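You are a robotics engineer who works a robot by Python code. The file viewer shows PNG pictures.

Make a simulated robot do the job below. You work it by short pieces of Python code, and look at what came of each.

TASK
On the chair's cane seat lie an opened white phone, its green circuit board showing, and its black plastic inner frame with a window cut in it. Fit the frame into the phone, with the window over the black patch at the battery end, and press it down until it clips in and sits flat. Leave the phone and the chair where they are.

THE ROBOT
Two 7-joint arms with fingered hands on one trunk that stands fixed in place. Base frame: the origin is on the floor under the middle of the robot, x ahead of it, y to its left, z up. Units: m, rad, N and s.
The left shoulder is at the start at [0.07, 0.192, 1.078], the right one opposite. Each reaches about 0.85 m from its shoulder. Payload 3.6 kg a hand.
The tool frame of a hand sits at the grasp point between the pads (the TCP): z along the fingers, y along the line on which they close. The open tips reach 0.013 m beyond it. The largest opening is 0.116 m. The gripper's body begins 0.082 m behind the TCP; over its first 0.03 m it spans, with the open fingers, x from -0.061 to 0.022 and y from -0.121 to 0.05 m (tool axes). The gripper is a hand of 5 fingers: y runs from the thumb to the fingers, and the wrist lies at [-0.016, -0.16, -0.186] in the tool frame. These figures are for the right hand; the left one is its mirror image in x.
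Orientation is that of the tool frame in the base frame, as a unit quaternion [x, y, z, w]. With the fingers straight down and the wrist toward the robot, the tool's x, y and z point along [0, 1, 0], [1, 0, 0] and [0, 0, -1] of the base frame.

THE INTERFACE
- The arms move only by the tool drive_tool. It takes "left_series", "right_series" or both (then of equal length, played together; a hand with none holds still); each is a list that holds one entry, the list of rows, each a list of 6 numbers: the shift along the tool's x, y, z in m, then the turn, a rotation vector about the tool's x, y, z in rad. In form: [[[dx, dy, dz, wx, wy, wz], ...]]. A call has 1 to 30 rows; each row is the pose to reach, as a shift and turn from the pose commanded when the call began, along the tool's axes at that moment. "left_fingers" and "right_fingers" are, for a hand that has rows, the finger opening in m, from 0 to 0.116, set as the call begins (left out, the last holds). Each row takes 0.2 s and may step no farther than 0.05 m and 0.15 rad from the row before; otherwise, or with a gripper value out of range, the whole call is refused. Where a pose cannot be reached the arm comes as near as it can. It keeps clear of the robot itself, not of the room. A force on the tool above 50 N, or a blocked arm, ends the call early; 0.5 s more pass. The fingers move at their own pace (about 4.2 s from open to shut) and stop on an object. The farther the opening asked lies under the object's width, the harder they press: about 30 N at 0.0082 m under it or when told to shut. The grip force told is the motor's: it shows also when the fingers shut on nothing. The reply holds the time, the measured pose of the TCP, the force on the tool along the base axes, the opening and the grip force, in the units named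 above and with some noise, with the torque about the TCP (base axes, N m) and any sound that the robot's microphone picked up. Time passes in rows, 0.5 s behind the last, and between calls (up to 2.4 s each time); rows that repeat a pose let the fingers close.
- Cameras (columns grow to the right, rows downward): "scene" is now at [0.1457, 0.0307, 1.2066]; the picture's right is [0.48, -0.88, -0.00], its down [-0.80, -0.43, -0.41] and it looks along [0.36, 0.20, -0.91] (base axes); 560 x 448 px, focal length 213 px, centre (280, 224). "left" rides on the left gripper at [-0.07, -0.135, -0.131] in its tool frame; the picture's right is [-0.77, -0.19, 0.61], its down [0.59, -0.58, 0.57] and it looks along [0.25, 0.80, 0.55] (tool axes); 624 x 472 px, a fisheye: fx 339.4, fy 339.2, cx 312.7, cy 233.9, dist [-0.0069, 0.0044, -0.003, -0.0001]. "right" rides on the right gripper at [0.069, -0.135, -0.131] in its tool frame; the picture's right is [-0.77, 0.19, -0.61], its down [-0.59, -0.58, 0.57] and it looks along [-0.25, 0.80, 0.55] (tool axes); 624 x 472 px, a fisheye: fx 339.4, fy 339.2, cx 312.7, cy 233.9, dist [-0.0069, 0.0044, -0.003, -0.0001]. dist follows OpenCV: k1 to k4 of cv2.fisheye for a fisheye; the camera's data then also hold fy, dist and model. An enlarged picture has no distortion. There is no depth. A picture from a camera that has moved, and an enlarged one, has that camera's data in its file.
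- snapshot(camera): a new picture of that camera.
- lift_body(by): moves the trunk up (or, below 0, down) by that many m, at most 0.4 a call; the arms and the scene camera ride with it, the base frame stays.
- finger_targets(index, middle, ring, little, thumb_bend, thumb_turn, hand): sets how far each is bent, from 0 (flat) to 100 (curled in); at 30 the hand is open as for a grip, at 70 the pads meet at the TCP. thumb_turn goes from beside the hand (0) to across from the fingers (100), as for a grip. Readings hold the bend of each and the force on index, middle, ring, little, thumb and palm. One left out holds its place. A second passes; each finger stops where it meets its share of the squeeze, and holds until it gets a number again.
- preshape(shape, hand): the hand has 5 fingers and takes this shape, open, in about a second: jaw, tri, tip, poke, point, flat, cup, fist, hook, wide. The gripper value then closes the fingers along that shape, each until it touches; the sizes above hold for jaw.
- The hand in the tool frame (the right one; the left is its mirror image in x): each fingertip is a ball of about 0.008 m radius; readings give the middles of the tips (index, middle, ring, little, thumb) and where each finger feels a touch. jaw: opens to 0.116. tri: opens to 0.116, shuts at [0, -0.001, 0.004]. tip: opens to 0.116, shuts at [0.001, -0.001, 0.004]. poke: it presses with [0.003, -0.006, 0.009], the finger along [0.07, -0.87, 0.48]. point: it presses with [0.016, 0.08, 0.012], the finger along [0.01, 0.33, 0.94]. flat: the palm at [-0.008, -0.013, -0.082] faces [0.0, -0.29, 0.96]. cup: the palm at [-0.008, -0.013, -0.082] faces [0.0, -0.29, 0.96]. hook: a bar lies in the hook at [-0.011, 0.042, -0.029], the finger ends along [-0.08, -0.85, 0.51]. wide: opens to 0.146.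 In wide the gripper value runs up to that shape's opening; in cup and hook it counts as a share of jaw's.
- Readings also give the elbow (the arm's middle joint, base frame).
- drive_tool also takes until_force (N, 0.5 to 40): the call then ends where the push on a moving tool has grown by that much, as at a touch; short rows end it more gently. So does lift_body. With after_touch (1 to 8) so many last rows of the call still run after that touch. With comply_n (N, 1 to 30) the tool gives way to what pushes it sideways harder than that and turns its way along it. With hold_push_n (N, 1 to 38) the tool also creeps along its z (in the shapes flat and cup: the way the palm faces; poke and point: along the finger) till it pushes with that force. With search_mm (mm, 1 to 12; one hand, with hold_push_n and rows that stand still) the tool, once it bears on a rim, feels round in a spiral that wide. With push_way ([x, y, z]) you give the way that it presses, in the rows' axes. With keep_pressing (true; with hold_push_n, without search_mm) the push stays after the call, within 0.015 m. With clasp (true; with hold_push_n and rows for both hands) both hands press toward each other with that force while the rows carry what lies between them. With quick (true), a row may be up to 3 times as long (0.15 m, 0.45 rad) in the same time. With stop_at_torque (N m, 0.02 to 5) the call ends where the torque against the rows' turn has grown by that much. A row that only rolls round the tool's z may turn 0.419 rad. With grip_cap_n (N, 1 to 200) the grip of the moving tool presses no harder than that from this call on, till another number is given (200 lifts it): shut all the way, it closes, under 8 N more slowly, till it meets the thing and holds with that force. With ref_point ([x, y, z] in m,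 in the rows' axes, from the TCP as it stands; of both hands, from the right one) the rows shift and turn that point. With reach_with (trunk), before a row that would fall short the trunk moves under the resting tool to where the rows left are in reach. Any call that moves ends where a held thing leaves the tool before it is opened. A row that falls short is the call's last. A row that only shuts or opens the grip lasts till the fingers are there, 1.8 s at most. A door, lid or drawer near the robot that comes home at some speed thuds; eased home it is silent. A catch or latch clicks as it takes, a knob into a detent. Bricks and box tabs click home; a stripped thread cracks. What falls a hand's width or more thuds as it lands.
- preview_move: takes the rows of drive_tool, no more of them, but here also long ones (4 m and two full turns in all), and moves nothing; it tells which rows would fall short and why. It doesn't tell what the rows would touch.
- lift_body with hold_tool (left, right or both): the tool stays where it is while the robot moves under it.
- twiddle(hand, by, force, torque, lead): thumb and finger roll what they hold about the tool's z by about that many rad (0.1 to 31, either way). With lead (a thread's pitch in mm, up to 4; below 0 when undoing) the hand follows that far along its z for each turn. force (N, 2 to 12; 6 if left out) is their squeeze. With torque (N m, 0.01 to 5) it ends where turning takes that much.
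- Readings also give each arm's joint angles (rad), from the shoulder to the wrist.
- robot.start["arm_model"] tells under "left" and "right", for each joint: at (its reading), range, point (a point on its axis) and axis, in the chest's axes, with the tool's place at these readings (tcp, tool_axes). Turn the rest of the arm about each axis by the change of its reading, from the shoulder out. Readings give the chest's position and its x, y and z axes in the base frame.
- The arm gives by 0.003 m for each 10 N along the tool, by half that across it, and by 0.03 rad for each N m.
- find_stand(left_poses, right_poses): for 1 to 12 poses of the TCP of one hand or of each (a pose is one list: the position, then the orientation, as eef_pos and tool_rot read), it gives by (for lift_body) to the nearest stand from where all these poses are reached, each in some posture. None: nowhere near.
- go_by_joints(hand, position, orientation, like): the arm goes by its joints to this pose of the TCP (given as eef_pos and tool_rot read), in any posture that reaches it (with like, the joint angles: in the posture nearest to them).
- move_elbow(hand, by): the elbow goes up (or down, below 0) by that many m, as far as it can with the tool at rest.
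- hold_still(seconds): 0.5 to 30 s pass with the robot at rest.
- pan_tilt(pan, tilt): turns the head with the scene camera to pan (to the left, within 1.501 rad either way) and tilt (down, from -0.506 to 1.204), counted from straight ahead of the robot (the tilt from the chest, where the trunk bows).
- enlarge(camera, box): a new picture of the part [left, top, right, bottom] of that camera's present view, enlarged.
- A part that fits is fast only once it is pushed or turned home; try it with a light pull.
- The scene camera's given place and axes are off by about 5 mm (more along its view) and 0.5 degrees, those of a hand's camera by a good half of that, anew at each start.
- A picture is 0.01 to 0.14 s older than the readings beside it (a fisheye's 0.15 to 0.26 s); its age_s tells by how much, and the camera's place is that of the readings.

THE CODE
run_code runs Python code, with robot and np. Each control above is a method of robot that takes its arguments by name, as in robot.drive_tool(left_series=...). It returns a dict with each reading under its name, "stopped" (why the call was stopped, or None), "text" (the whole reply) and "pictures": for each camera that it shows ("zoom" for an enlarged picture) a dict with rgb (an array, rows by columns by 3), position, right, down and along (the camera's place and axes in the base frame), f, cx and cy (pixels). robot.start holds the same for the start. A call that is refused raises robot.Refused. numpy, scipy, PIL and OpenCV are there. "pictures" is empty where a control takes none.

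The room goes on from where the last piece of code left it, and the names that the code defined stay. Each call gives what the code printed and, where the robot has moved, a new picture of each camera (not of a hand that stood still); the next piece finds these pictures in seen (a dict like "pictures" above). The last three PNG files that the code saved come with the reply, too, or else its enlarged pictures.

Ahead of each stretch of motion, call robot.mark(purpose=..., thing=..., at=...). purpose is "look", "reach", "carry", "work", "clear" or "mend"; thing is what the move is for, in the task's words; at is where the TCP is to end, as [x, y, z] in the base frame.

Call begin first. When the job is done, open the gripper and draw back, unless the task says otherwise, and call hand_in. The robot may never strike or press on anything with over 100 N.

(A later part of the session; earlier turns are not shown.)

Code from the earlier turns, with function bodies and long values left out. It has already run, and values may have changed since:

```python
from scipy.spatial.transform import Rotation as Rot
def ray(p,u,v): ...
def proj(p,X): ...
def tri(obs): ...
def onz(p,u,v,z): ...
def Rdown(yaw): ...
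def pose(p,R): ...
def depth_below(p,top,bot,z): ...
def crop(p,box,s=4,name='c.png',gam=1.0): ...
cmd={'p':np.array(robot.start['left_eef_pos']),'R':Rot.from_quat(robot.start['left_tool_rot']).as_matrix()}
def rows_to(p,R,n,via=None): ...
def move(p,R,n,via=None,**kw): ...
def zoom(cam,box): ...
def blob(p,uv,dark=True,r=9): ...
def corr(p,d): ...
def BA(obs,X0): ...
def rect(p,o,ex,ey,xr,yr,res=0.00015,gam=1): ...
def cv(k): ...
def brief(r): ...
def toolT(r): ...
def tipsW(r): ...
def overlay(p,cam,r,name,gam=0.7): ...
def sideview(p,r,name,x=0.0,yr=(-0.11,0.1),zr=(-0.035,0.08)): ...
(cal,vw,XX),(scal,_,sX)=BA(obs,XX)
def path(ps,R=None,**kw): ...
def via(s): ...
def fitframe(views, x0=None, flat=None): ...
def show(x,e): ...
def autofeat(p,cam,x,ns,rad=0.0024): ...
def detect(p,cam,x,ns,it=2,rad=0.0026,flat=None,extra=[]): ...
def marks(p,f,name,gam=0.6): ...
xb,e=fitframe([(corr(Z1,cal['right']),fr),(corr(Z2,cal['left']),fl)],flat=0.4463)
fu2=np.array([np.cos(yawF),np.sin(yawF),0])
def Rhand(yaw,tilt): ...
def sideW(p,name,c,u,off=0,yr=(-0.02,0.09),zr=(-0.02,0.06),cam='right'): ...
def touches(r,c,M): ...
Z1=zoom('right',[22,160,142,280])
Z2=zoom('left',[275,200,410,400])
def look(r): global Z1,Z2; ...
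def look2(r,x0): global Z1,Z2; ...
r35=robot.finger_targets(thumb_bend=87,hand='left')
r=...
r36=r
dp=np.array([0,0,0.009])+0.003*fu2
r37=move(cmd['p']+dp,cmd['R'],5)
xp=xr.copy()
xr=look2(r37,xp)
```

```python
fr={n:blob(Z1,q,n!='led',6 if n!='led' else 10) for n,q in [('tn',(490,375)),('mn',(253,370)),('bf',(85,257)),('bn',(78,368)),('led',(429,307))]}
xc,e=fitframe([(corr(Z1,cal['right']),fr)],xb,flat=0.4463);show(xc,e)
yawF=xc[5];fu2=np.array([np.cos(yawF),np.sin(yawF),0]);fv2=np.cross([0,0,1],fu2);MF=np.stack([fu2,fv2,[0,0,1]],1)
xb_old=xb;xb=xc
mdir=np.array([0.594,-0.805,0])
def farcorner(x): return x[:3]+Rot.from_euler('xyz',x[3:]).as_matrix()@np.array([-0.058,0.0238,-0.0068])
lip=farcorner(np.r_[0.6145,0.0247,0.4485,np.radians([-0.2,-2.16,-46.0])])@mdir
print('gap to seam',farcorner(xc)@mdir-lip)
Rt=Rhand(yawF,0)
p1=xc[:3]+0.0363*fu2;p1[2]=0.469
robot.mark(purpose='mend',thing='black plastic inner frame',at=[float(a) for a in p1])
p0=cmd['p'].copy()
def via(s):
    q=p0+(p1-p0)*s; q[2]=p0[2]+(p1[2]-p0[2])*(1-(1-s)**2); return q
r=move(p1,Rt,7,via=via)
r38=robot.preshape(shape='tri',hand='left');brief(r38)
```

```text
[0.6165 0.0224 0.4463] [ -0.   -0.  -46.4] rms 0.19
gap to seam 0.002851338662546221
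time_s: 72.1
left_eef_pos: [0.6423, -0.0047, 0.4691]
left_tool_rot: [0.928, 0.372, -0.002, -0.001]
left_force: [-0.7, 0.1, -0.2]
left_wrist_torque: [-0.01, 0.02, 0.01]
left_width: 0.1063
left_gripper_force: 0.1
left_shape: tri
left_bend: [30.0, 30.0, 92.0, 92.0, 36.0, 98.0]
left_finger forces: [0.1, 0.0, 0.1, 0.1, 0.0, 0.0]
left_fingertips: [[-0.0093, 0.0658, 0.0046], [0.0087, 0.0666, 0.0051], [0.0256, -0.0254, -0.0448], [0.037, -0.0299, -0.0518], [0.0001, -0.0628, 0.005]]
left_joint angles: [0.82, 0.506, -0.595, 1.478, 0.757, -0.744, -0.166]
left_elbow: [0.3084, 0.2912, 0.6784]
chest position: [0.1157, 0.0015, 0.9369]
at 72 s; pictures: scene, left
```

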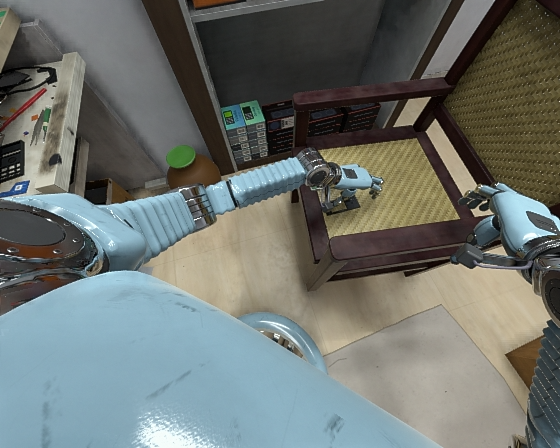

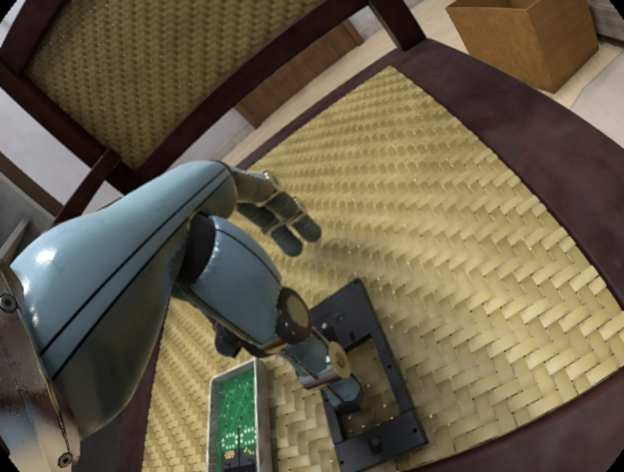

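```python
robot.mark(purpose='reach',thing='black plastic inner frame',at=[float(p1[0]),float(p1[1]),0.4525])
xy=p1[:2].copy()
ts=np.linspace(0,1,15)[1:];zs_=0.469+(0.4538-0.469)*ts*ts*(3-2*ts)
ps=[list(xy)+[z] for z in list(zs_)+list(np.arange(0.4533,0.449,-0.0004))]
r39=path(ps,left_fingers=0.048,until_force=2.5,grip_cap_n=200)
xr=look2(r39,xc)
```

```text
time_s: 78.4
left_eef_pos: [0.6414, -0.0049, 0.4525]
left_tool_rot: [0.928, 0.372, -0.002, 0.0]
left_force: [0.6, 0.5, 2.0]
left_wrist_torque: [-0.02, -0.02, 0.05]
left_width: 0.0494
left_gripper_force: 0.0
left_shape: tri
left_bend: [54.0, 54.0, 95.0, 96.0, 52.0, 100.0]
left_finger forces: [1.2, 0.0, 0.1, 0.0, 0.3, 0.1]
left_fingertips: [[-0.009, 0.0299, 0.0038], [0.0094, 0.0308, 0.004], [0.0249, -0.0271, -0.0501], [0.0375, -0.0297, -0.0597], [-0.0003, -0.0333, 0.005]]
left_touch: [[-0.0131, 0.0312, 0.0131], -, -, -, -]
left_joint angles: [0.82, 0.489, -0.609, 1.417, 0.773, -0.695, -0.204]
left_elbow: [0.3078, 0.2875, 0.6798]
left joints allow a turn about the tool's z of: [0.698, -1.222]
chest position: [0.1156, 0.0015, 0.9369]
stopped in row 21 (left hand): the force on the tool changed by as much as was asked; the commanded pose now lies on the row's line, as far along as the tool got
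 touch 0 [ 0.0681 -0.0139 -0.0069]
[[ 0.0668 -0.0098  0.0024]
 [ 0.0677  0.0086  0.0021]
 [ 0.0099  0.0242  0.0562]
 [ 0.0073  0.0368  0.0658]
 [ 0.0036 -0.0012  0.0013]]
[0.6162 0.0223 0.4468] [ -0.24  -0.18 -46.47] rms 0.14
at 78 s; pictures: scene, left, b.png, a.png, c.png
```

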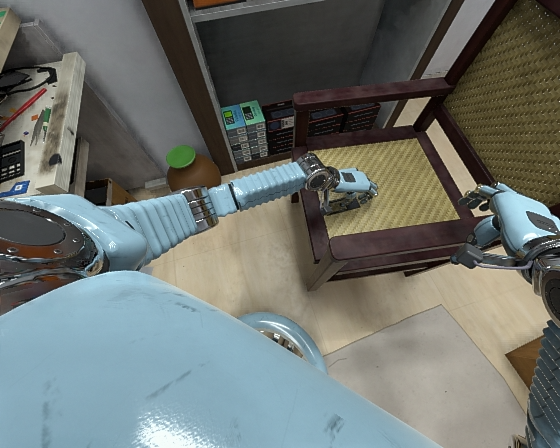

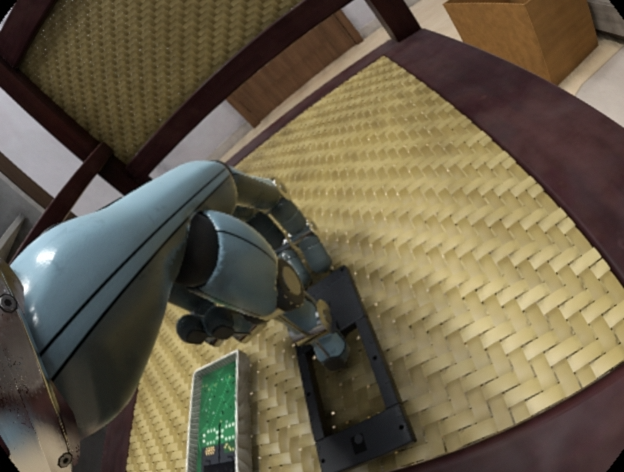

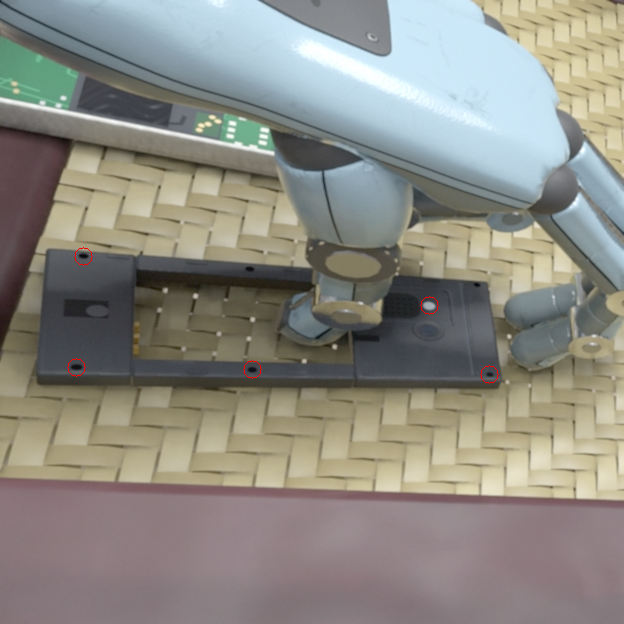

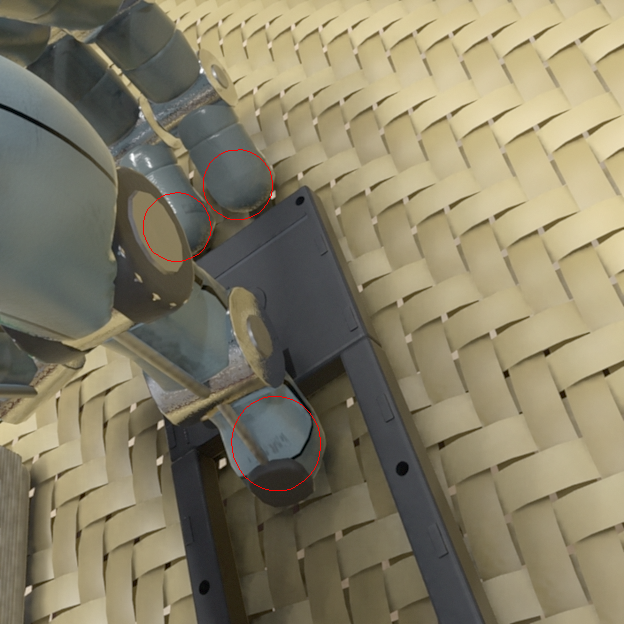

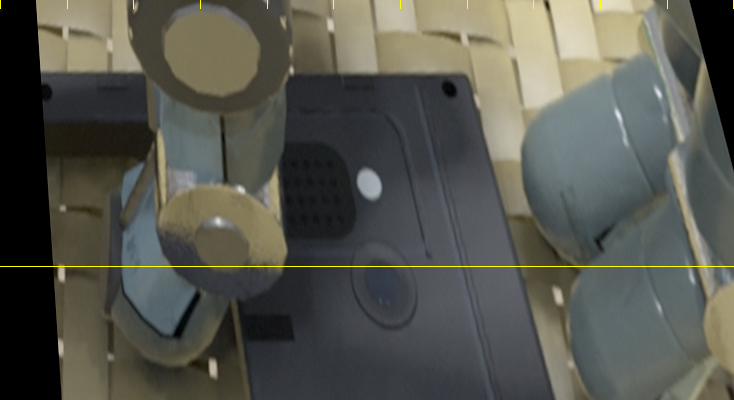

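```python
cmd['p']=np.array([xy[0],xy[1],0.4525]);cmd['R']=Rt
robot.mark(purpose='work',thing='black plastic inner frame',at=[0.636,0.002,0.457])
r40=move(cmd['p']-0.0085*fu2+[0,0,0.0002],Rt,6)
xp=xr.copy();xp[:3]-=0.0028*fu2
xr=look2(r40,xp)
```

```text
time_s: 80.1
left_eef_pos: [0.6364, 0.0012, 0.4535]
left_tool_rot: [0.928, 0.373, -0.002, 0.001]
left_force: [1.1, -1.1, 2.4]
left_wrist_torque: [-0.1, -0.07, 0.03]
left_width: 0.0508
left_gripper_force: 5.1
left_shape: tri
left_bend: [53.0, 53.0, 95.0, 96.0, 52.0, 100.0]
left_finger forces: [3.0, 1.1, 0.0, 0.0, 0.0, 0.1]
left_fingertips: [[-0.0097, 0.0317, 0.0051], [0.0092, 0.0317, 0.0036], [0.0249, -0.0271, -0.0501], [0.0375, -0.0297, -0.0597], [-0.0003, -0.0333, 0.005]]
left_touch: [[-0.0114, 0.0301, 0.0119], [0.0086, 0.0262, 0.0062], -, -, -]
left_joint angles: [0.798, 0.508, -0.604, 1.449, 0.777, -0.695, -0.202]
left_elbow: [0.301, 0.2934, 0.6787]
left joints allow a turn about the tool's z of: [0.873, -1.222]
chest position: [0.1155, 0.0013, 0.937]
 touch 0 [ 0.0592 -0.0116 -0.0046]
 touch 1 [0.0552 0.0084 0.001 ]
[[ 0.0608 -0.0099  0.0022]
 [ 0.0607  0.009   0.0036]
 [ 0.0019  0.0248  0.0572]
 [-0.0008  0.0374  0.0667]
 [-0.0042 -0.0007  0.0022]]
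[0.6142 0.0242 0.4464] [ -0.26  -0.19 -46.35] rms 0.19
at 80 s; pictures: scene, left, b.png, a.png, c.png
```

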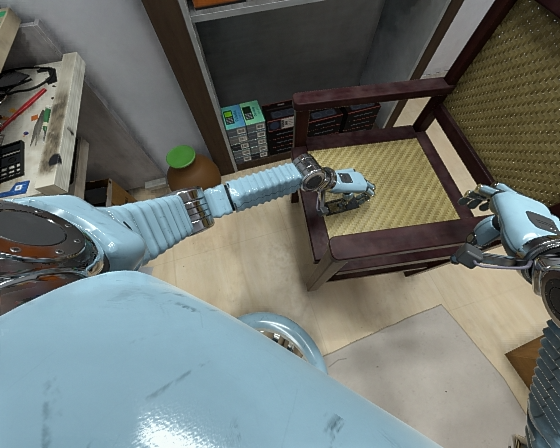

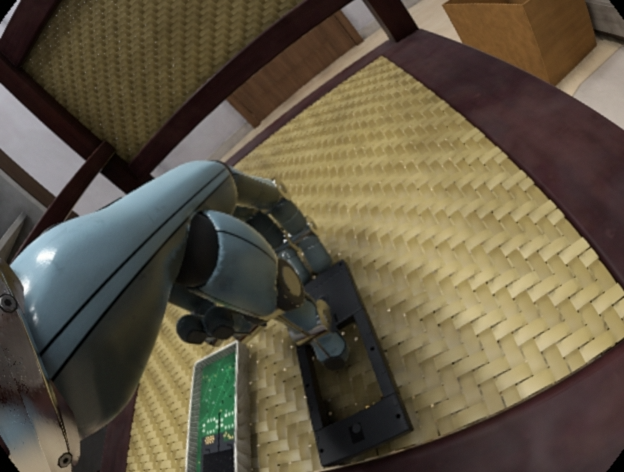

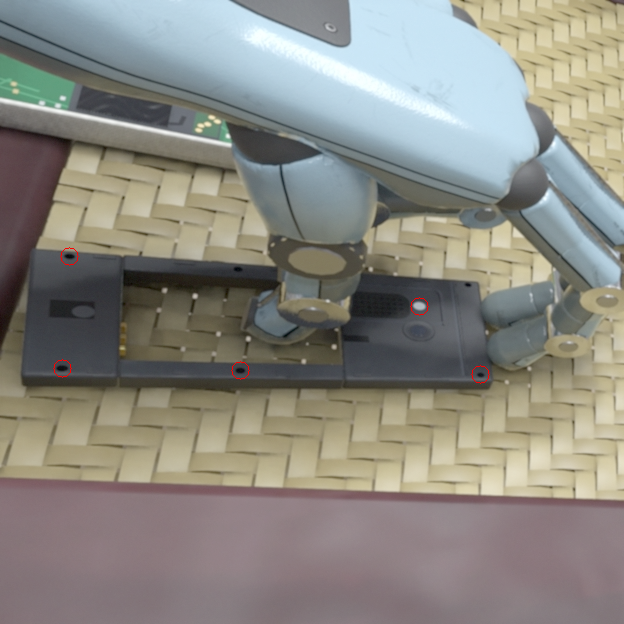

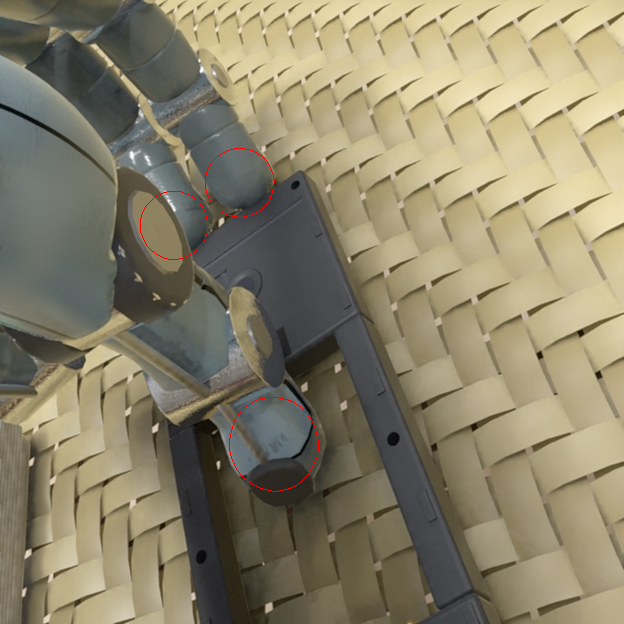

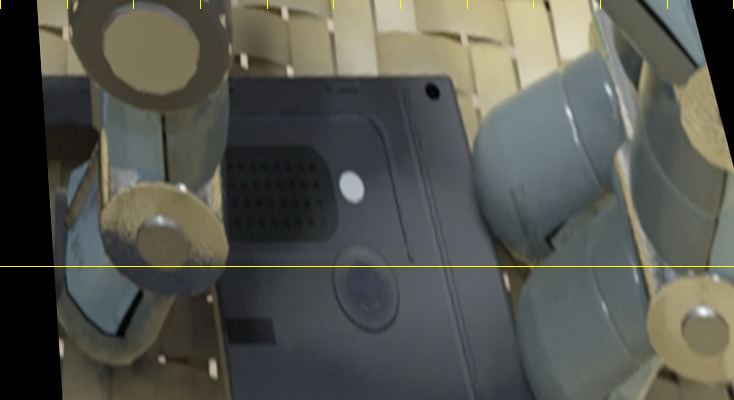

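```python
def poses(PR,**kw):
    p0,R0=cmd['p'],cmd['R']
    rows=[[float(a) for a in list(R0.T@(np.array(q)-p0))+list(Rot.from_matrix(R0.T@R).as_rotvec())] for q,R in PR]
    r=robot.drive_tool(left_series=[rows],**kw)
    if r['stopped']: cmd['p'],cmd['R']=toolT(r)
    else: cmd['p'],cmd['R']=np.array(PR[-1][0],float),PR[-1][1]
    return r
sm=lambda t:(lambda t:t*t*(3-2*t))(np.clip(t,0,1))
fc=np.array([0,0.026,0.0065]);p0,R0=cmd['p'].copy(),cmd['R'].copy();PR=[]
for i in range(1,10):
    a=sm(i/3);b=sm((i-2)/7)
    R=Rot.from_rotvec(-np.radians(9)*b*fv2).as_matrix()@R0
    PR.append((p0+R0@fc-R@fc-(0.0018*a+0.0009*b)*fu2+[0,0,0.0092*b],R))
r41=poses(PR)
xp=xr.copy();xp[2]+=0.0042;xp[4]=-np.radians(4.2)
xr=look2(r41,xp)
```

```text
time_s: 81.3
left_eef_pos: [0.6352, 0.0009, 0.4543]
left_tool_rot: [0.928, 0.373, -0.001, 0.0]
left_force: [2.2, -2.4, 0.7]
left_wrist_torque: [-0.01, -0.02, -0.03]
left_width: 0.0498
left_gripper_force: 0.0
left_shape: tri
left_bend: [53.0, 53.0, 95.0, 96.0, 53.0, 100.0]
left_finger forces: [1.5, 1.5, 0.0, 0.0, 0.1, 0.1]
left_fingertips: [[-0.0086, 0.0316, 0.0042], [0.0099, 0.0324, 0.0043], [0.0257, -0.0272, -0.0505], [0.0375, -0.0297, -0.0597], [0.0009, -0.0315, 0.0045]]
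left_touch: [[-0.0085, 0.0271, 0.0067], [0.0099, 0.0268, 0.0067], -, -, -]
left_joint angles: [0.796, 0.508, -0.604, 1.454, 0.771, -0.698, -0.197]
left_elbow: [0.3002, 0.2958, 0.6778]
left joints allow a turn about the tool's z of: [0.873, -1.222]
chest position: [0.1157, 0.0013, 0.9369]
stopped in row 3 (left hand): the held thing left the tool; the commanded pose is now the measured one
 touch 0 [ 0.0556 -0.0098  0.0013]
 touch 1 [0.0552 0.0086 0.0013]
[[ 0.0601 -0.0098  0.0038]
 [ 0.0608  0.0087  0.0037]
 [ 0.0012  0.0244  0.0585]
 [-0.0013  0.0362  0.0677]
 [-0.003  -0.0005  0.0035]]
[0.6116 0.022  0.4522] [ -3.6   -2.01 -46.08] rms 3.18
at 81 s; pictures: scene, b.png, a.png, c.png
```

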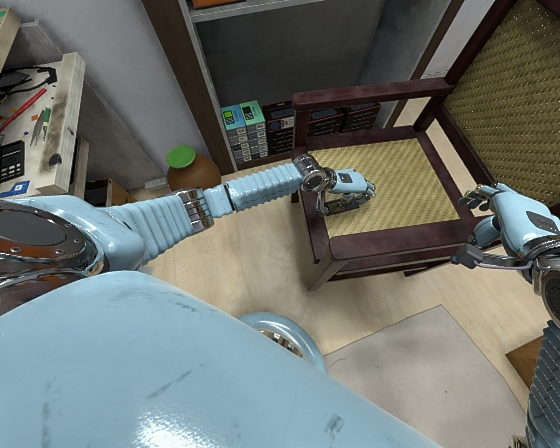

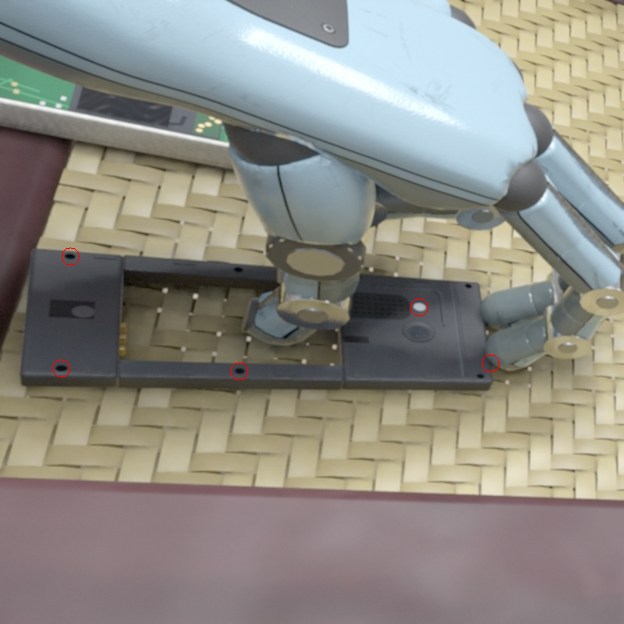

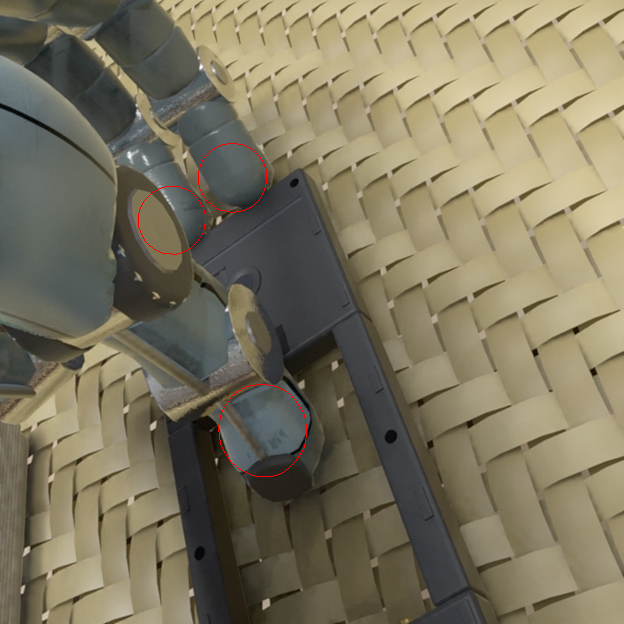

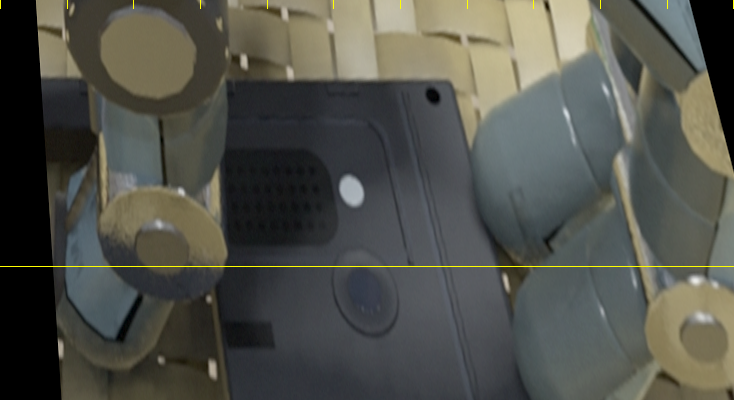

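```python
p0,R0=cmd['p'].copy(),cmd['R'].copy();PR=[]
for i in range(1,8):
    b=sm(i/7)
    R=Rot.from_rotvec(-np.radians(9)*b*fv2).as_matrix()@R0
    PR.append((p0+R0@fc-R@fc-(0.0012*b)*fu2+[0,0,0.0088*b],R))
r42=poses(PR)
xr=look2(r42,xp)
```

```text
time_s: 83.2
left_eef_pos: [0.6337, 0.0041, 0.4585]
left_tool_rot: [0.926, 0.369, 0.029, 0.072]
left_force: [-0.5, -0.3, 0.3]
left_wrist_torque: [0.01, 0.0, 0.0]
left_width: 0.0495
left_gripper_force: 0.1
left_shape: tri
left_bend: [53.0, 53.0, 95.0, 96.0, 53.0, 100.0]
left_finger forces: [0.0, 0.0, 0.0, 0.0, 0.1, 0.0]
left_fingertips: [[-0.0086, 0.0316, 0.0042], [0.0088, 0.032, 0.0045], [0.0257, -0.0272, -0.0505], [0.0375, -0.0297, -0.0597], [0.0009, -0.0315, 0.0045]]
left_joint angles: [0.721, 0.543, -0.604, 1.473, 0.88, -0.494, -0.321]
left_elbow: [0.2813, 0.3109, 0.6704]
left joints allow a turn about the tool's z of: [0.0, -0.698]
chest position: [0.1156, 0.0015, 0.9369]
[[ 0.057  -0.0089  0.0129]
 [ 0.0574  0.0085  0.0127]
 [-0.0095  0.0255  0.0579]
 [-0.0134  0.0374  0.0666]
 [-0.0053  0.0008  0.0029]]
[0.6135 0.0239 0.4495] [ -4.92  -4.13 -46.09] rms 5.41
at 83 s; pictures: scene, left, b.png, a.png, c.png
```

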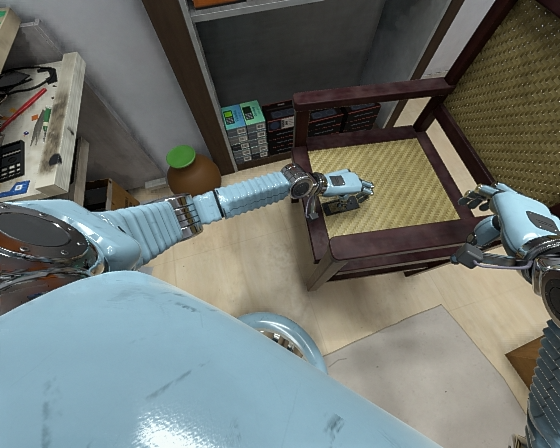

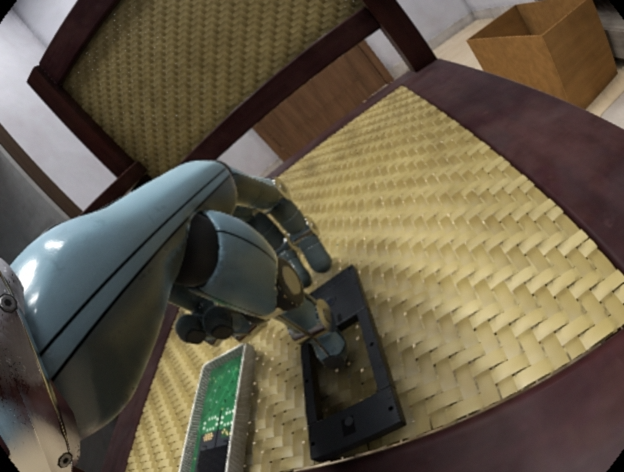

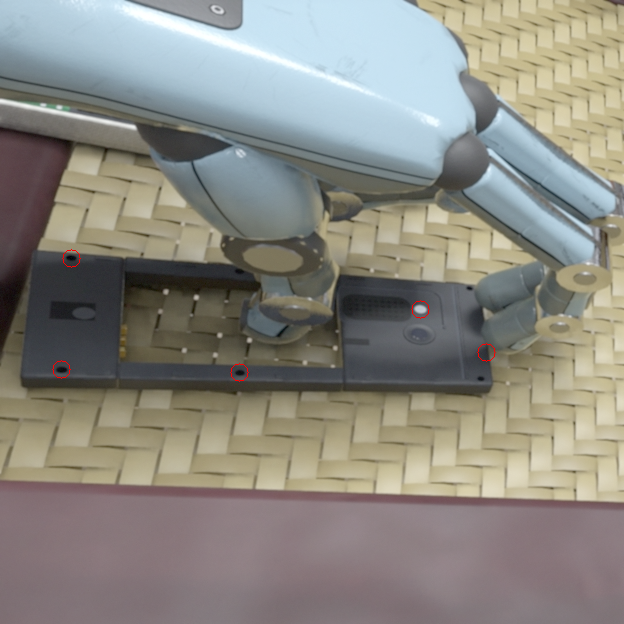

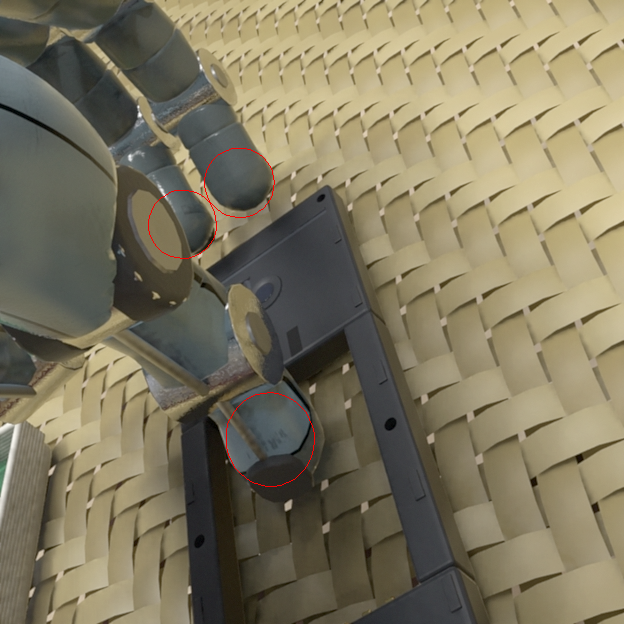

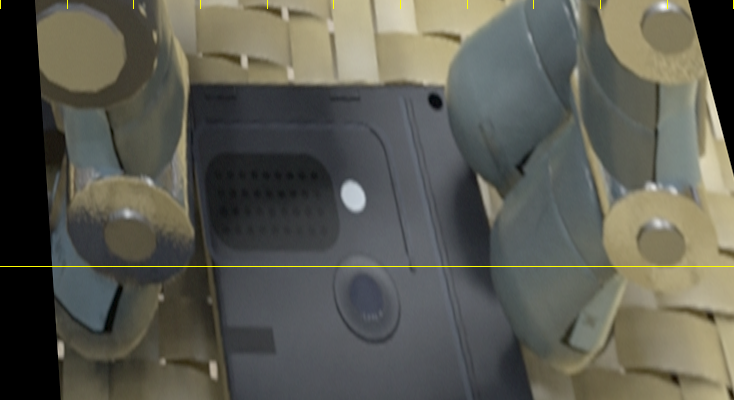

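```python
fr={n:blob(Z1,q,n!='led',6 if n!='led' else 10) for n,q in [('tn',(481,379)),('mn',(240,372)),('bf',(71,258)),('bn',(62,369)),('led',(421,310)),('tf',(469,287))]}
xc,e=fitframe([(corr(Z1,cal['right']),fr)],xb,flat=0.4463);show(xc,e)
xb=xc;yawF=xc[5];fu2=np.array([np.cos(yawF),np.sin(yawF),0]);fv2=np.cross([0,0,1],fu2);MF=np.stack([fu2,fv2,[0,0,1]],1)
Rt=Rhand(yawF-np.radians(1),1.0)
p1=xc[:3]-0.003*fu2+0.001*fv2;p1[2]=0.462
robot.mark(purpose='mend',thing='black plastic inner frame',at=[float(p1[0]),float(p1[1]),0.452])
r=robot.finger_targets(index=27,middle=27,thumb_bend=66,hand='left')
print(r['left_bend'],r['left_fingertips'])
p0,R0=cmd['p'].copy(),cmd['R'].copy();rv=Rot.from_matrix(R0.T@Rt).as_rotvec();PR=[]
for i in range(1,13):
    a=sm(i/4);b=sm(i/12);q=p0+(p1-p0)*b;q[2]=p0[2]+(p1[2]-p0[2])*a
    PR.append((q,R0@Rot.from_rotvec(rv*sm(i/6)).as_matrix()))
r43=poses(PR,grip_cap_n=10)
xr=look2(r43,xc)
```

```text
[0.6137 0.0239 0.4463] [ -0.    -0.   -46.83] rms 0.17
[34.0, 29.0, 95.0, 96.0, 70.0, 100.0] [[-0.0075, 0.0609, 0.0041], [0.0108, 0.0679, 0.0032], [0.0257, -0.0272, -0.0505], [0.0375, -0.0297, -0.0597], [-0.0002, -0.0335, 0.0084]]
time_s: 87.0
left_eef_pos: [0.6131, 0.0281, 0.4603]
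left_tool_rot: [0.933, 0.359, 0.002, 0.008]
left_force: [0.1, -0.2, 0.1]
left_wrist_torque: [-0.04, 0.03, -0.03]
left_width: 0.0834
left_gripper_force: 0.0
left_shape: fingers
left_bend: [27.0, 27.0, 95.0, 96.0, 70.0, 100.0]
left_finger forces: [0.0, 0.0, 0.1, 0.0, 0.1, 0.0]
left_fingertips: [[-0.0095, 0.0723, 0.0031], [0.0104, 0.0719, 0.004], [0.0257, -0.0272, -0.0505], [0.0375, -0.0297, -0.0597], [-0.0005, -0.0269, 0.0078]]
left_joint angles: [0.719, 0.604, -0.593, 1.578, 0.833, -0.684, -0.229]
left_elbow: [0.2798, 0.3273, 0.6782]
left joints allow a turn about the tool's z of: [1.047, -1.222]
chest position: [0.1146, 0.0007, 0.9354]
[[ 0.0687 -0.0084  0.0121]
 [ 0.0686  0.0115  0.0112]
 [-0.031   0.0288  0.064 ]
 [-0.0334  0.0407  0.0731]
 [-0.0303  0.0025  0.0058]]
[0.6124 0.0236 0.4464] [ -0.34  -0.18 -48.27] rms 0.14
at 87 s; pictures: scene, left, b.png, a.png, c.png
```

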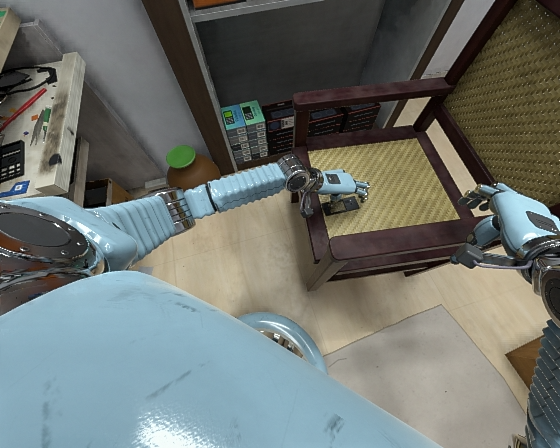

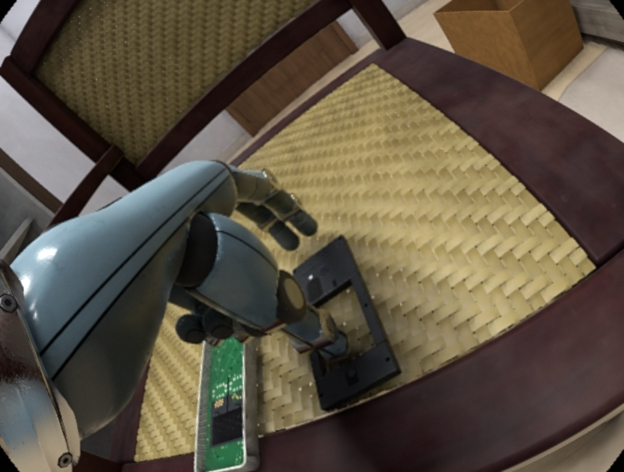

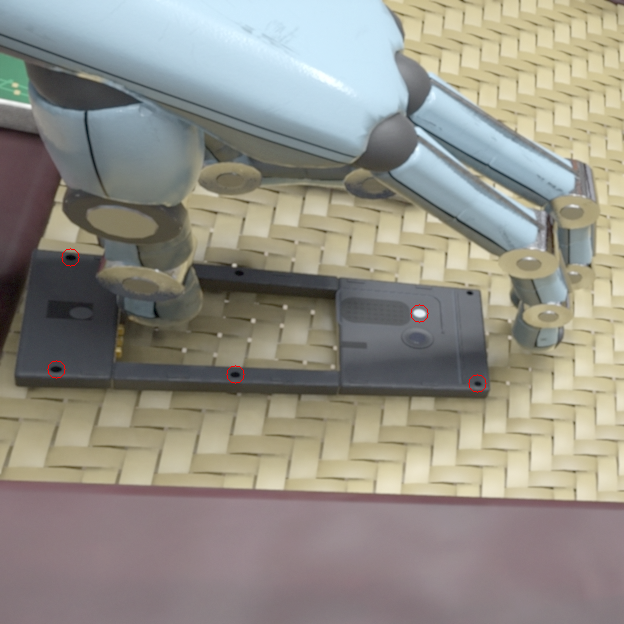

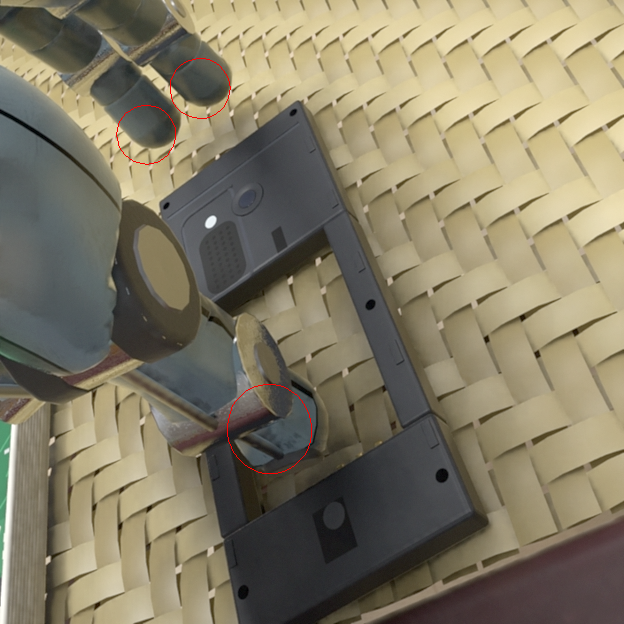

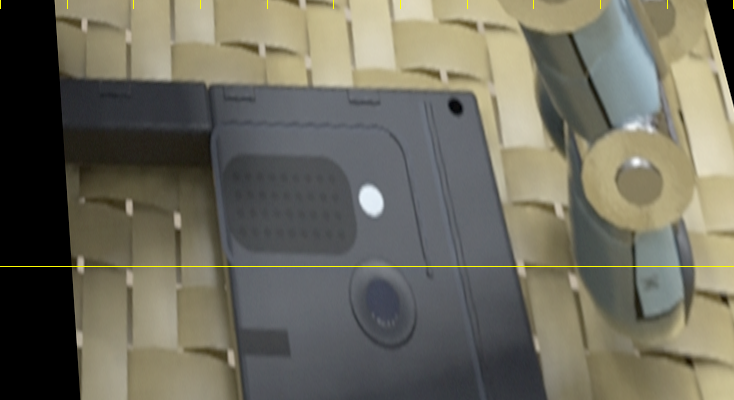

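```python
def setref(x):
    global xb,yawF,fu2,fv2,MF
    xb=x.copy();xb[2]=0.4463;xb[3:5]=0;yawF=xb[5];fu2=np.array([np.cos(yawF),np.sin(yawF),0]);fv2=np.cross([0,0,1],fu2);MF=np.stack([fu2,fv2,[0,0,1]],1)
setref(xr)
r44=robot.finger_targets(thumb_bend=66,hand='left')
xr=look2(r44,xr)
Zt=zoom('right',[30,180,135,250]);sideW(Zt,'c.png',xb[:3],fu2,yr=(-0.045,0.09),zr=(-0.02,0.04))
```

```text
time_s: 88.3
left_eef_pos: [0.6134, 0.0278, 0.4605]
left_tool_rot: [0.933, 0.359, 0.002, 0.008]
left_force: [0.7, 0.9, 1.1]
left_mean force: [0.22, 0.03, 0.2]
left_wrist_torque: [-0.01, -0.01, 0.0]
left_width: 0.0873
left_gripper_force: 0.2
left_shape: fingers
left_bend: [27.0, 27.0, 95.0, 96.0, 36.0, 100.0]
left_finger forces: [0.1, 0.0, 0.1, 0.1, 0.0, 0.1]
left_fingertips: [[-0.0095, 0.0723, 0.0031], [0.0104, 0.0719, 0.004], [0.0257, -0.0272, -0.0505], [0.0375, -0.0297, -0.0597], [-0.0008, -0.0296, 0.0077]]
left_joint angles: [0.719, 0.604, -0.593, 1.576, 0.833, -0.686, -0.229]
left_elbow: [0.2826, 0.3288, 0.6814]
chest position: [0.1146, 0.0006, 0.9354]
[[ 0.0699 -0.0055  0.0123]
 [ 0.0694  0.0144  0.0114]
 [-0.0307  0.0291  0.0642]
 [-0.0334  0.0409  0.0733]
 [-0.0319  0.0025  0.006 ]]
[0.6081 0.0227 0.448 ] [-19.76  -6.99 -48.89] rms 5.04
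at 88 s; pictures: scene, left, b.png, a.png, c.png
```

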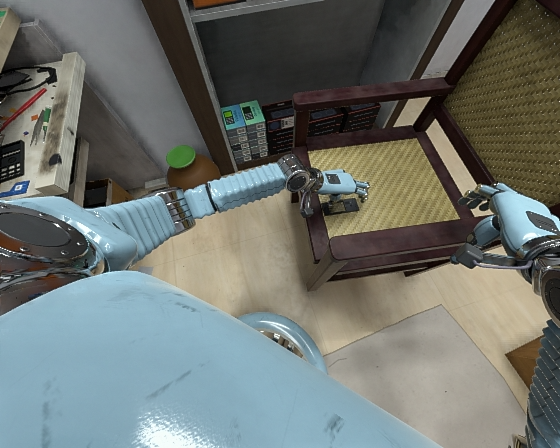

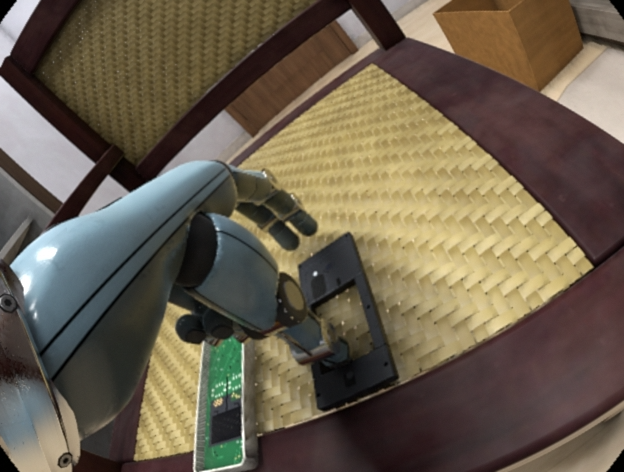

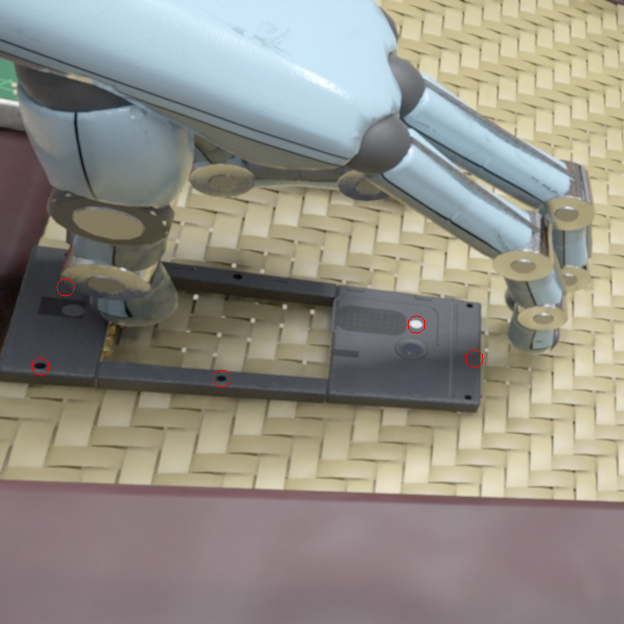

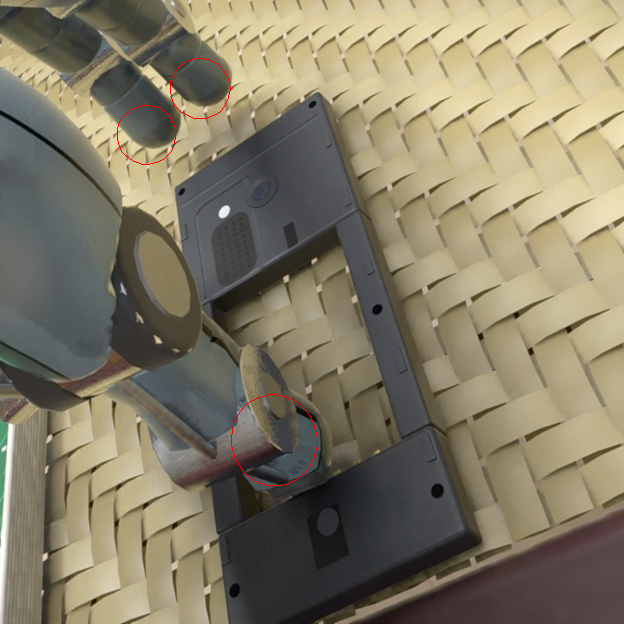

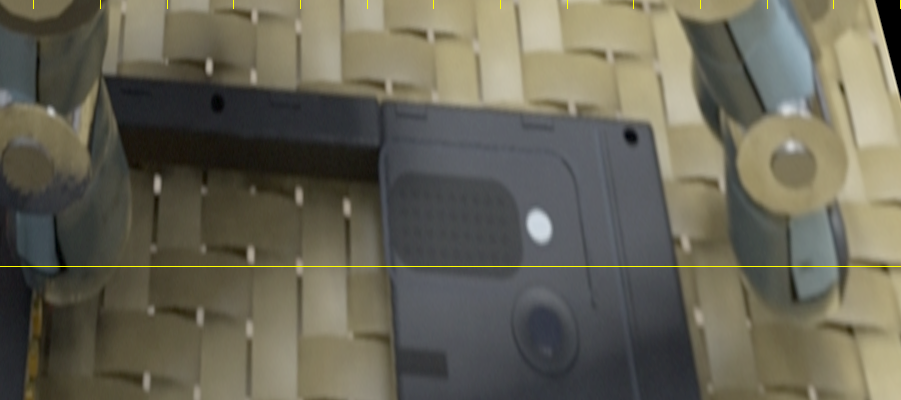

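```python
fr={n:blob(Z1,q,n!='led',6 if n!='led' else 10) for n,q in [('tn',(468,397)),('mn',(221,379)),('mf',(238,276)),('bn',(41,366)),('led',(416,324)),('tf',(469,306))]}
xc,e=fitframe([(corr(Z1,cal['right']),fr)],xb);show(xc,e)
setref(xc)
Rt=Rhand(yawF-np.radians(0.5),1.0)
p1=xb[:3]-0.002*fu2+0.000*fv2;p1[2]=0.463
r45=move(p1,Rt,7,grip_cap_n=200)
print(r45['left_bend'],r45['left_fingertips'])
if r45['left_fingertips'][4][1]<-0.02:
    r45=robot.finger_targets(thumb_bend=68,thumb_turn=100,hand='left')
def look3(r,x0,ns=['tn','mn','bn','led','tf']):
    global Z1,Z2
    brief(r);touches(r,xb[:3],MF);print((tipsW(r)-xb[:3])@MF)
    Z1=zoom('right',[15,165,135,285])
    xr,e,fr=detect(Z1,'right',x0,ns);show(xr,e);marks(Z1,fr,'b.png')
    Zt=zoom('right',[35,185,130,255]);sideW(Zt,'c.png',xb[:3],fu2,yr=(-0.045,0.09),zr=(-0.025,0.04))
    return xr
xr=look3(r45,xc)
```

```text
[0.6094 0.0232 0.4465] [ -0.07  -0.03 -52.18] rms 0.19
[27.0, 27.0, 95.0, 96.0, 70.0, 100.0] [[-0.0095, 0.0723, 0.0031], [0.0104, 0.0719, 0.004], [0.0257, -0.0272, -0.0505], [0.0375, -0.0297, -0.0597], [-0.0011, -0.025, 0.0068]]
time_s: 91.5
left_eef_pos: [0.6092, 0.0266, 0.4616]
left_tool_rot: [0.947, 0.321, 0.001, 0.009]
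left_force: [0.5, -0.5, 0.6]
left_mean force: [-0.23, -0.26, 0.05]
left_wrist_torque: [0.01, -0.01, 0.02]
left_width: 0.0693
left_gripper_force: 0.1
left_shape: fingers
left_bend: [27.0, 27.0, 95.0, 96.0, 69.0, 100.0]
left_finger forces: [0.1, 0.0, 0.0, 0.0, 0.0, 0.0]
left_fingertips: [[-0.0095, 0.0723, 0.0031], [0.0104, 0.0719, 0.004], [0.0257, -0.0272, -0.0505], [0.0375, -0.0297, -0.0597], [-0.0003, -0.0121, 0.0046]]
left_joint angles: [0.756, 0.641, -0.634, 1.548, 0.981, -0.668, -0.356]
left_elbow: [0.2878, 0.3339, 0.6896]
chest position: [0.1146, 0.0006, 0.9354]
[[ 0.0695 -0.0081  0.0135]
 [ 0.0692  0.0118  0.0125]
 [-0.0307  0.028   0.0652]
 [-0.0333  0.0398  0.0743]
 [-0.0148  0.0016  0.0105]]
[0.6092 0.023  0.4468] [ -0.32   0.12 -52.05] rms 0.13
at 91 s; pictures: scene, left, b.png, c.png
```

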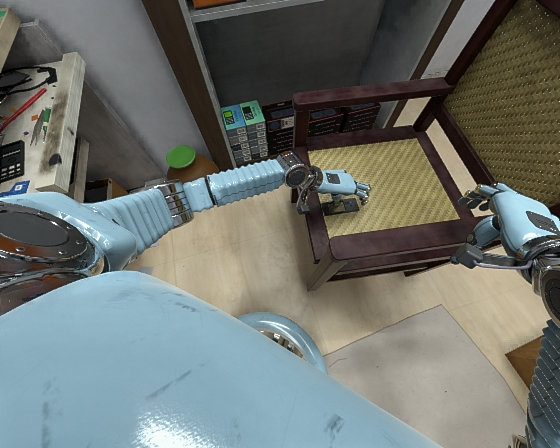

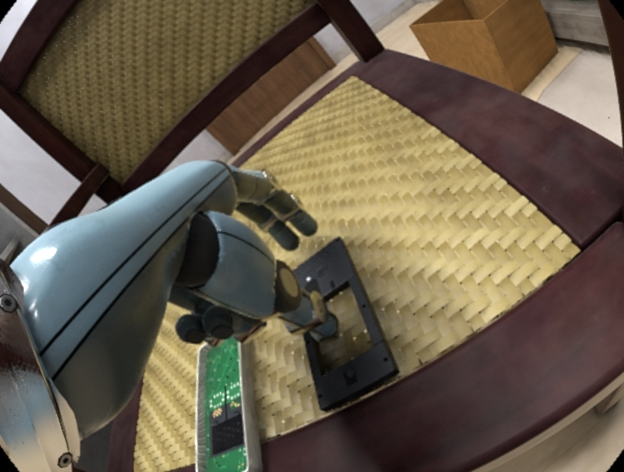

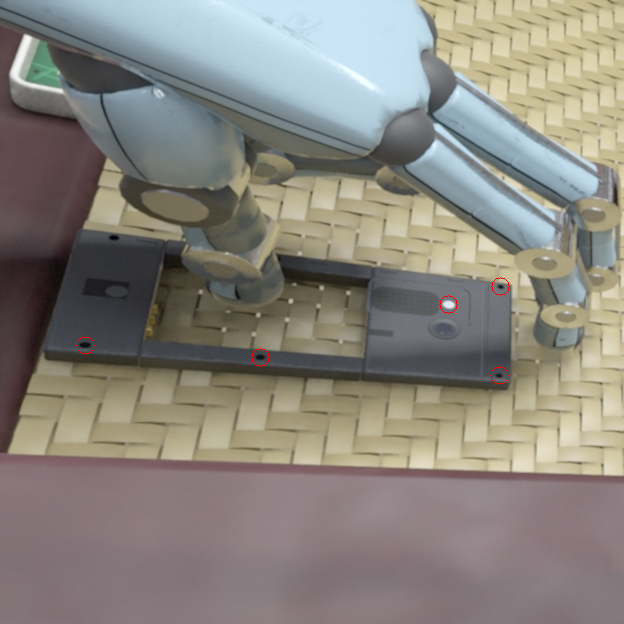

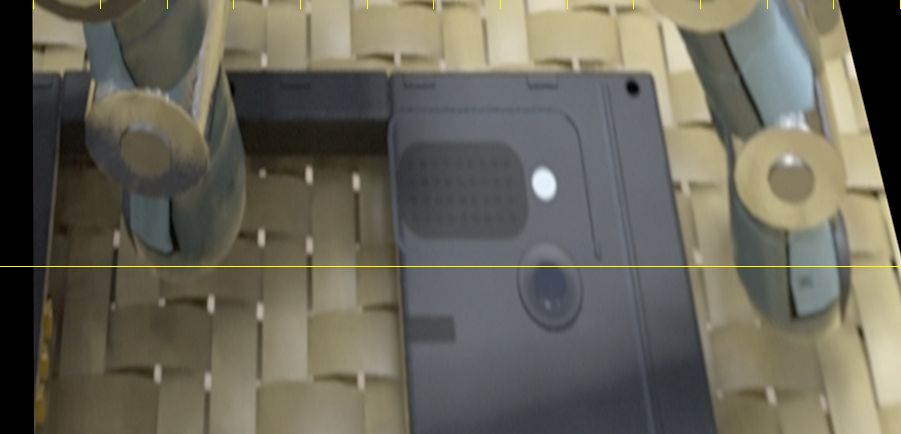

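```python
Rt=Rhand(yawF-np.radians(0.5),-1.5)
off=np.array(r45['left_eef_pos'])-cmd['p'];print(off)
p1=cmd['p']-0.001*fv2;p1[2]=0.4539+0.0008
robot.mark(purpose='reach',thing='black plastic inner frame',at=[float(a) for a in p1])
r=move(p1,Rt,4,grip_cap_n=12)
print(r['left_eef_pos'],r['left_finger forces'],r['left_force']);print((tipsW(r)-xb[:3])@MF)
r46=robot.finger_targets(index=54,middle=54,hand='left')
xr=look3(r46,xr,['tn','mn','bn','led'])
```

```text
[ 0.001   0.0018 -0.0014]
[0.6082, 0.0248, 0.4539] [0.0, 0.0, 0.0, 0.0, 0.1, 0.0] [-0.2, -0.2, -1.4]
[[ 0.0702 -0.0099  0.0029]
 [ 0.0698  0.01    0.0018]
 [-0.0279  0.0262  0.0585]
 [-0.0301  0.038   0.0677]
 [-0.0151  0.      0.0034]]
time_s: 94.1
left_eef_pos: [0.6095, 0.0216, 0.4552]
left_tool_rot: [0.947, 0.321, -0.003, -0.007]
left_force: [5.1, -5.0, 1.5]
left_mean force: [2.38, -2.38, 0.91]
left_wrist_torque: [-0.11, -0.1, 0.05]
left_width: 0.0642
left_gripper_force: 3.6
left_shape: fingers
left_bend: [32.0, 32.0, 95.0, 96.0, 70.0, 100.0]
left_finger forces: [4.0, 2.8, 0.0, 0.1, 0.0, 0.0]
left_fingertips: [[-0.0117, 0.0619, 0.0066], [0.0068, 0.0619, 0.0059], [0.0257, -0.0272, -0.0505], [0.0375, -0.0297, -0.0597], [0.0012, -0.0159, 0.0045]]
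left_touch: [[-0.0112, 0.0568, 0.0085], [0.0074, 0.057, 0.0088], -, -, -]
left_joint angles: [0.771, 0.623, -0.644, 1.531, 0.944, -0.696, -0.328]
left_elbow: [0.2927, 0.331, 0.6926]
chest position: [0.1149, 0.0002, 0.9354]
 touch 0 [ 0.0579 -0.0125 -0.0004]
 touch 1 [ 0.0582  0.0061 -0.0008]
[[ 0.063  -0.013   0.0014]
 [ 0.0632  0.0055  0.0021]
 [-0.0249  0.025   0.0598]
 [-0.0272  0.0368  0.069 ]
 [-0.0146  0.0004  0.0046]]
[0.6087 0.0225 0.4458] [ -0.43   0.03 -53.49] rms 0.13
at 94 s; pictures: scene, left, b.png, c.png
```

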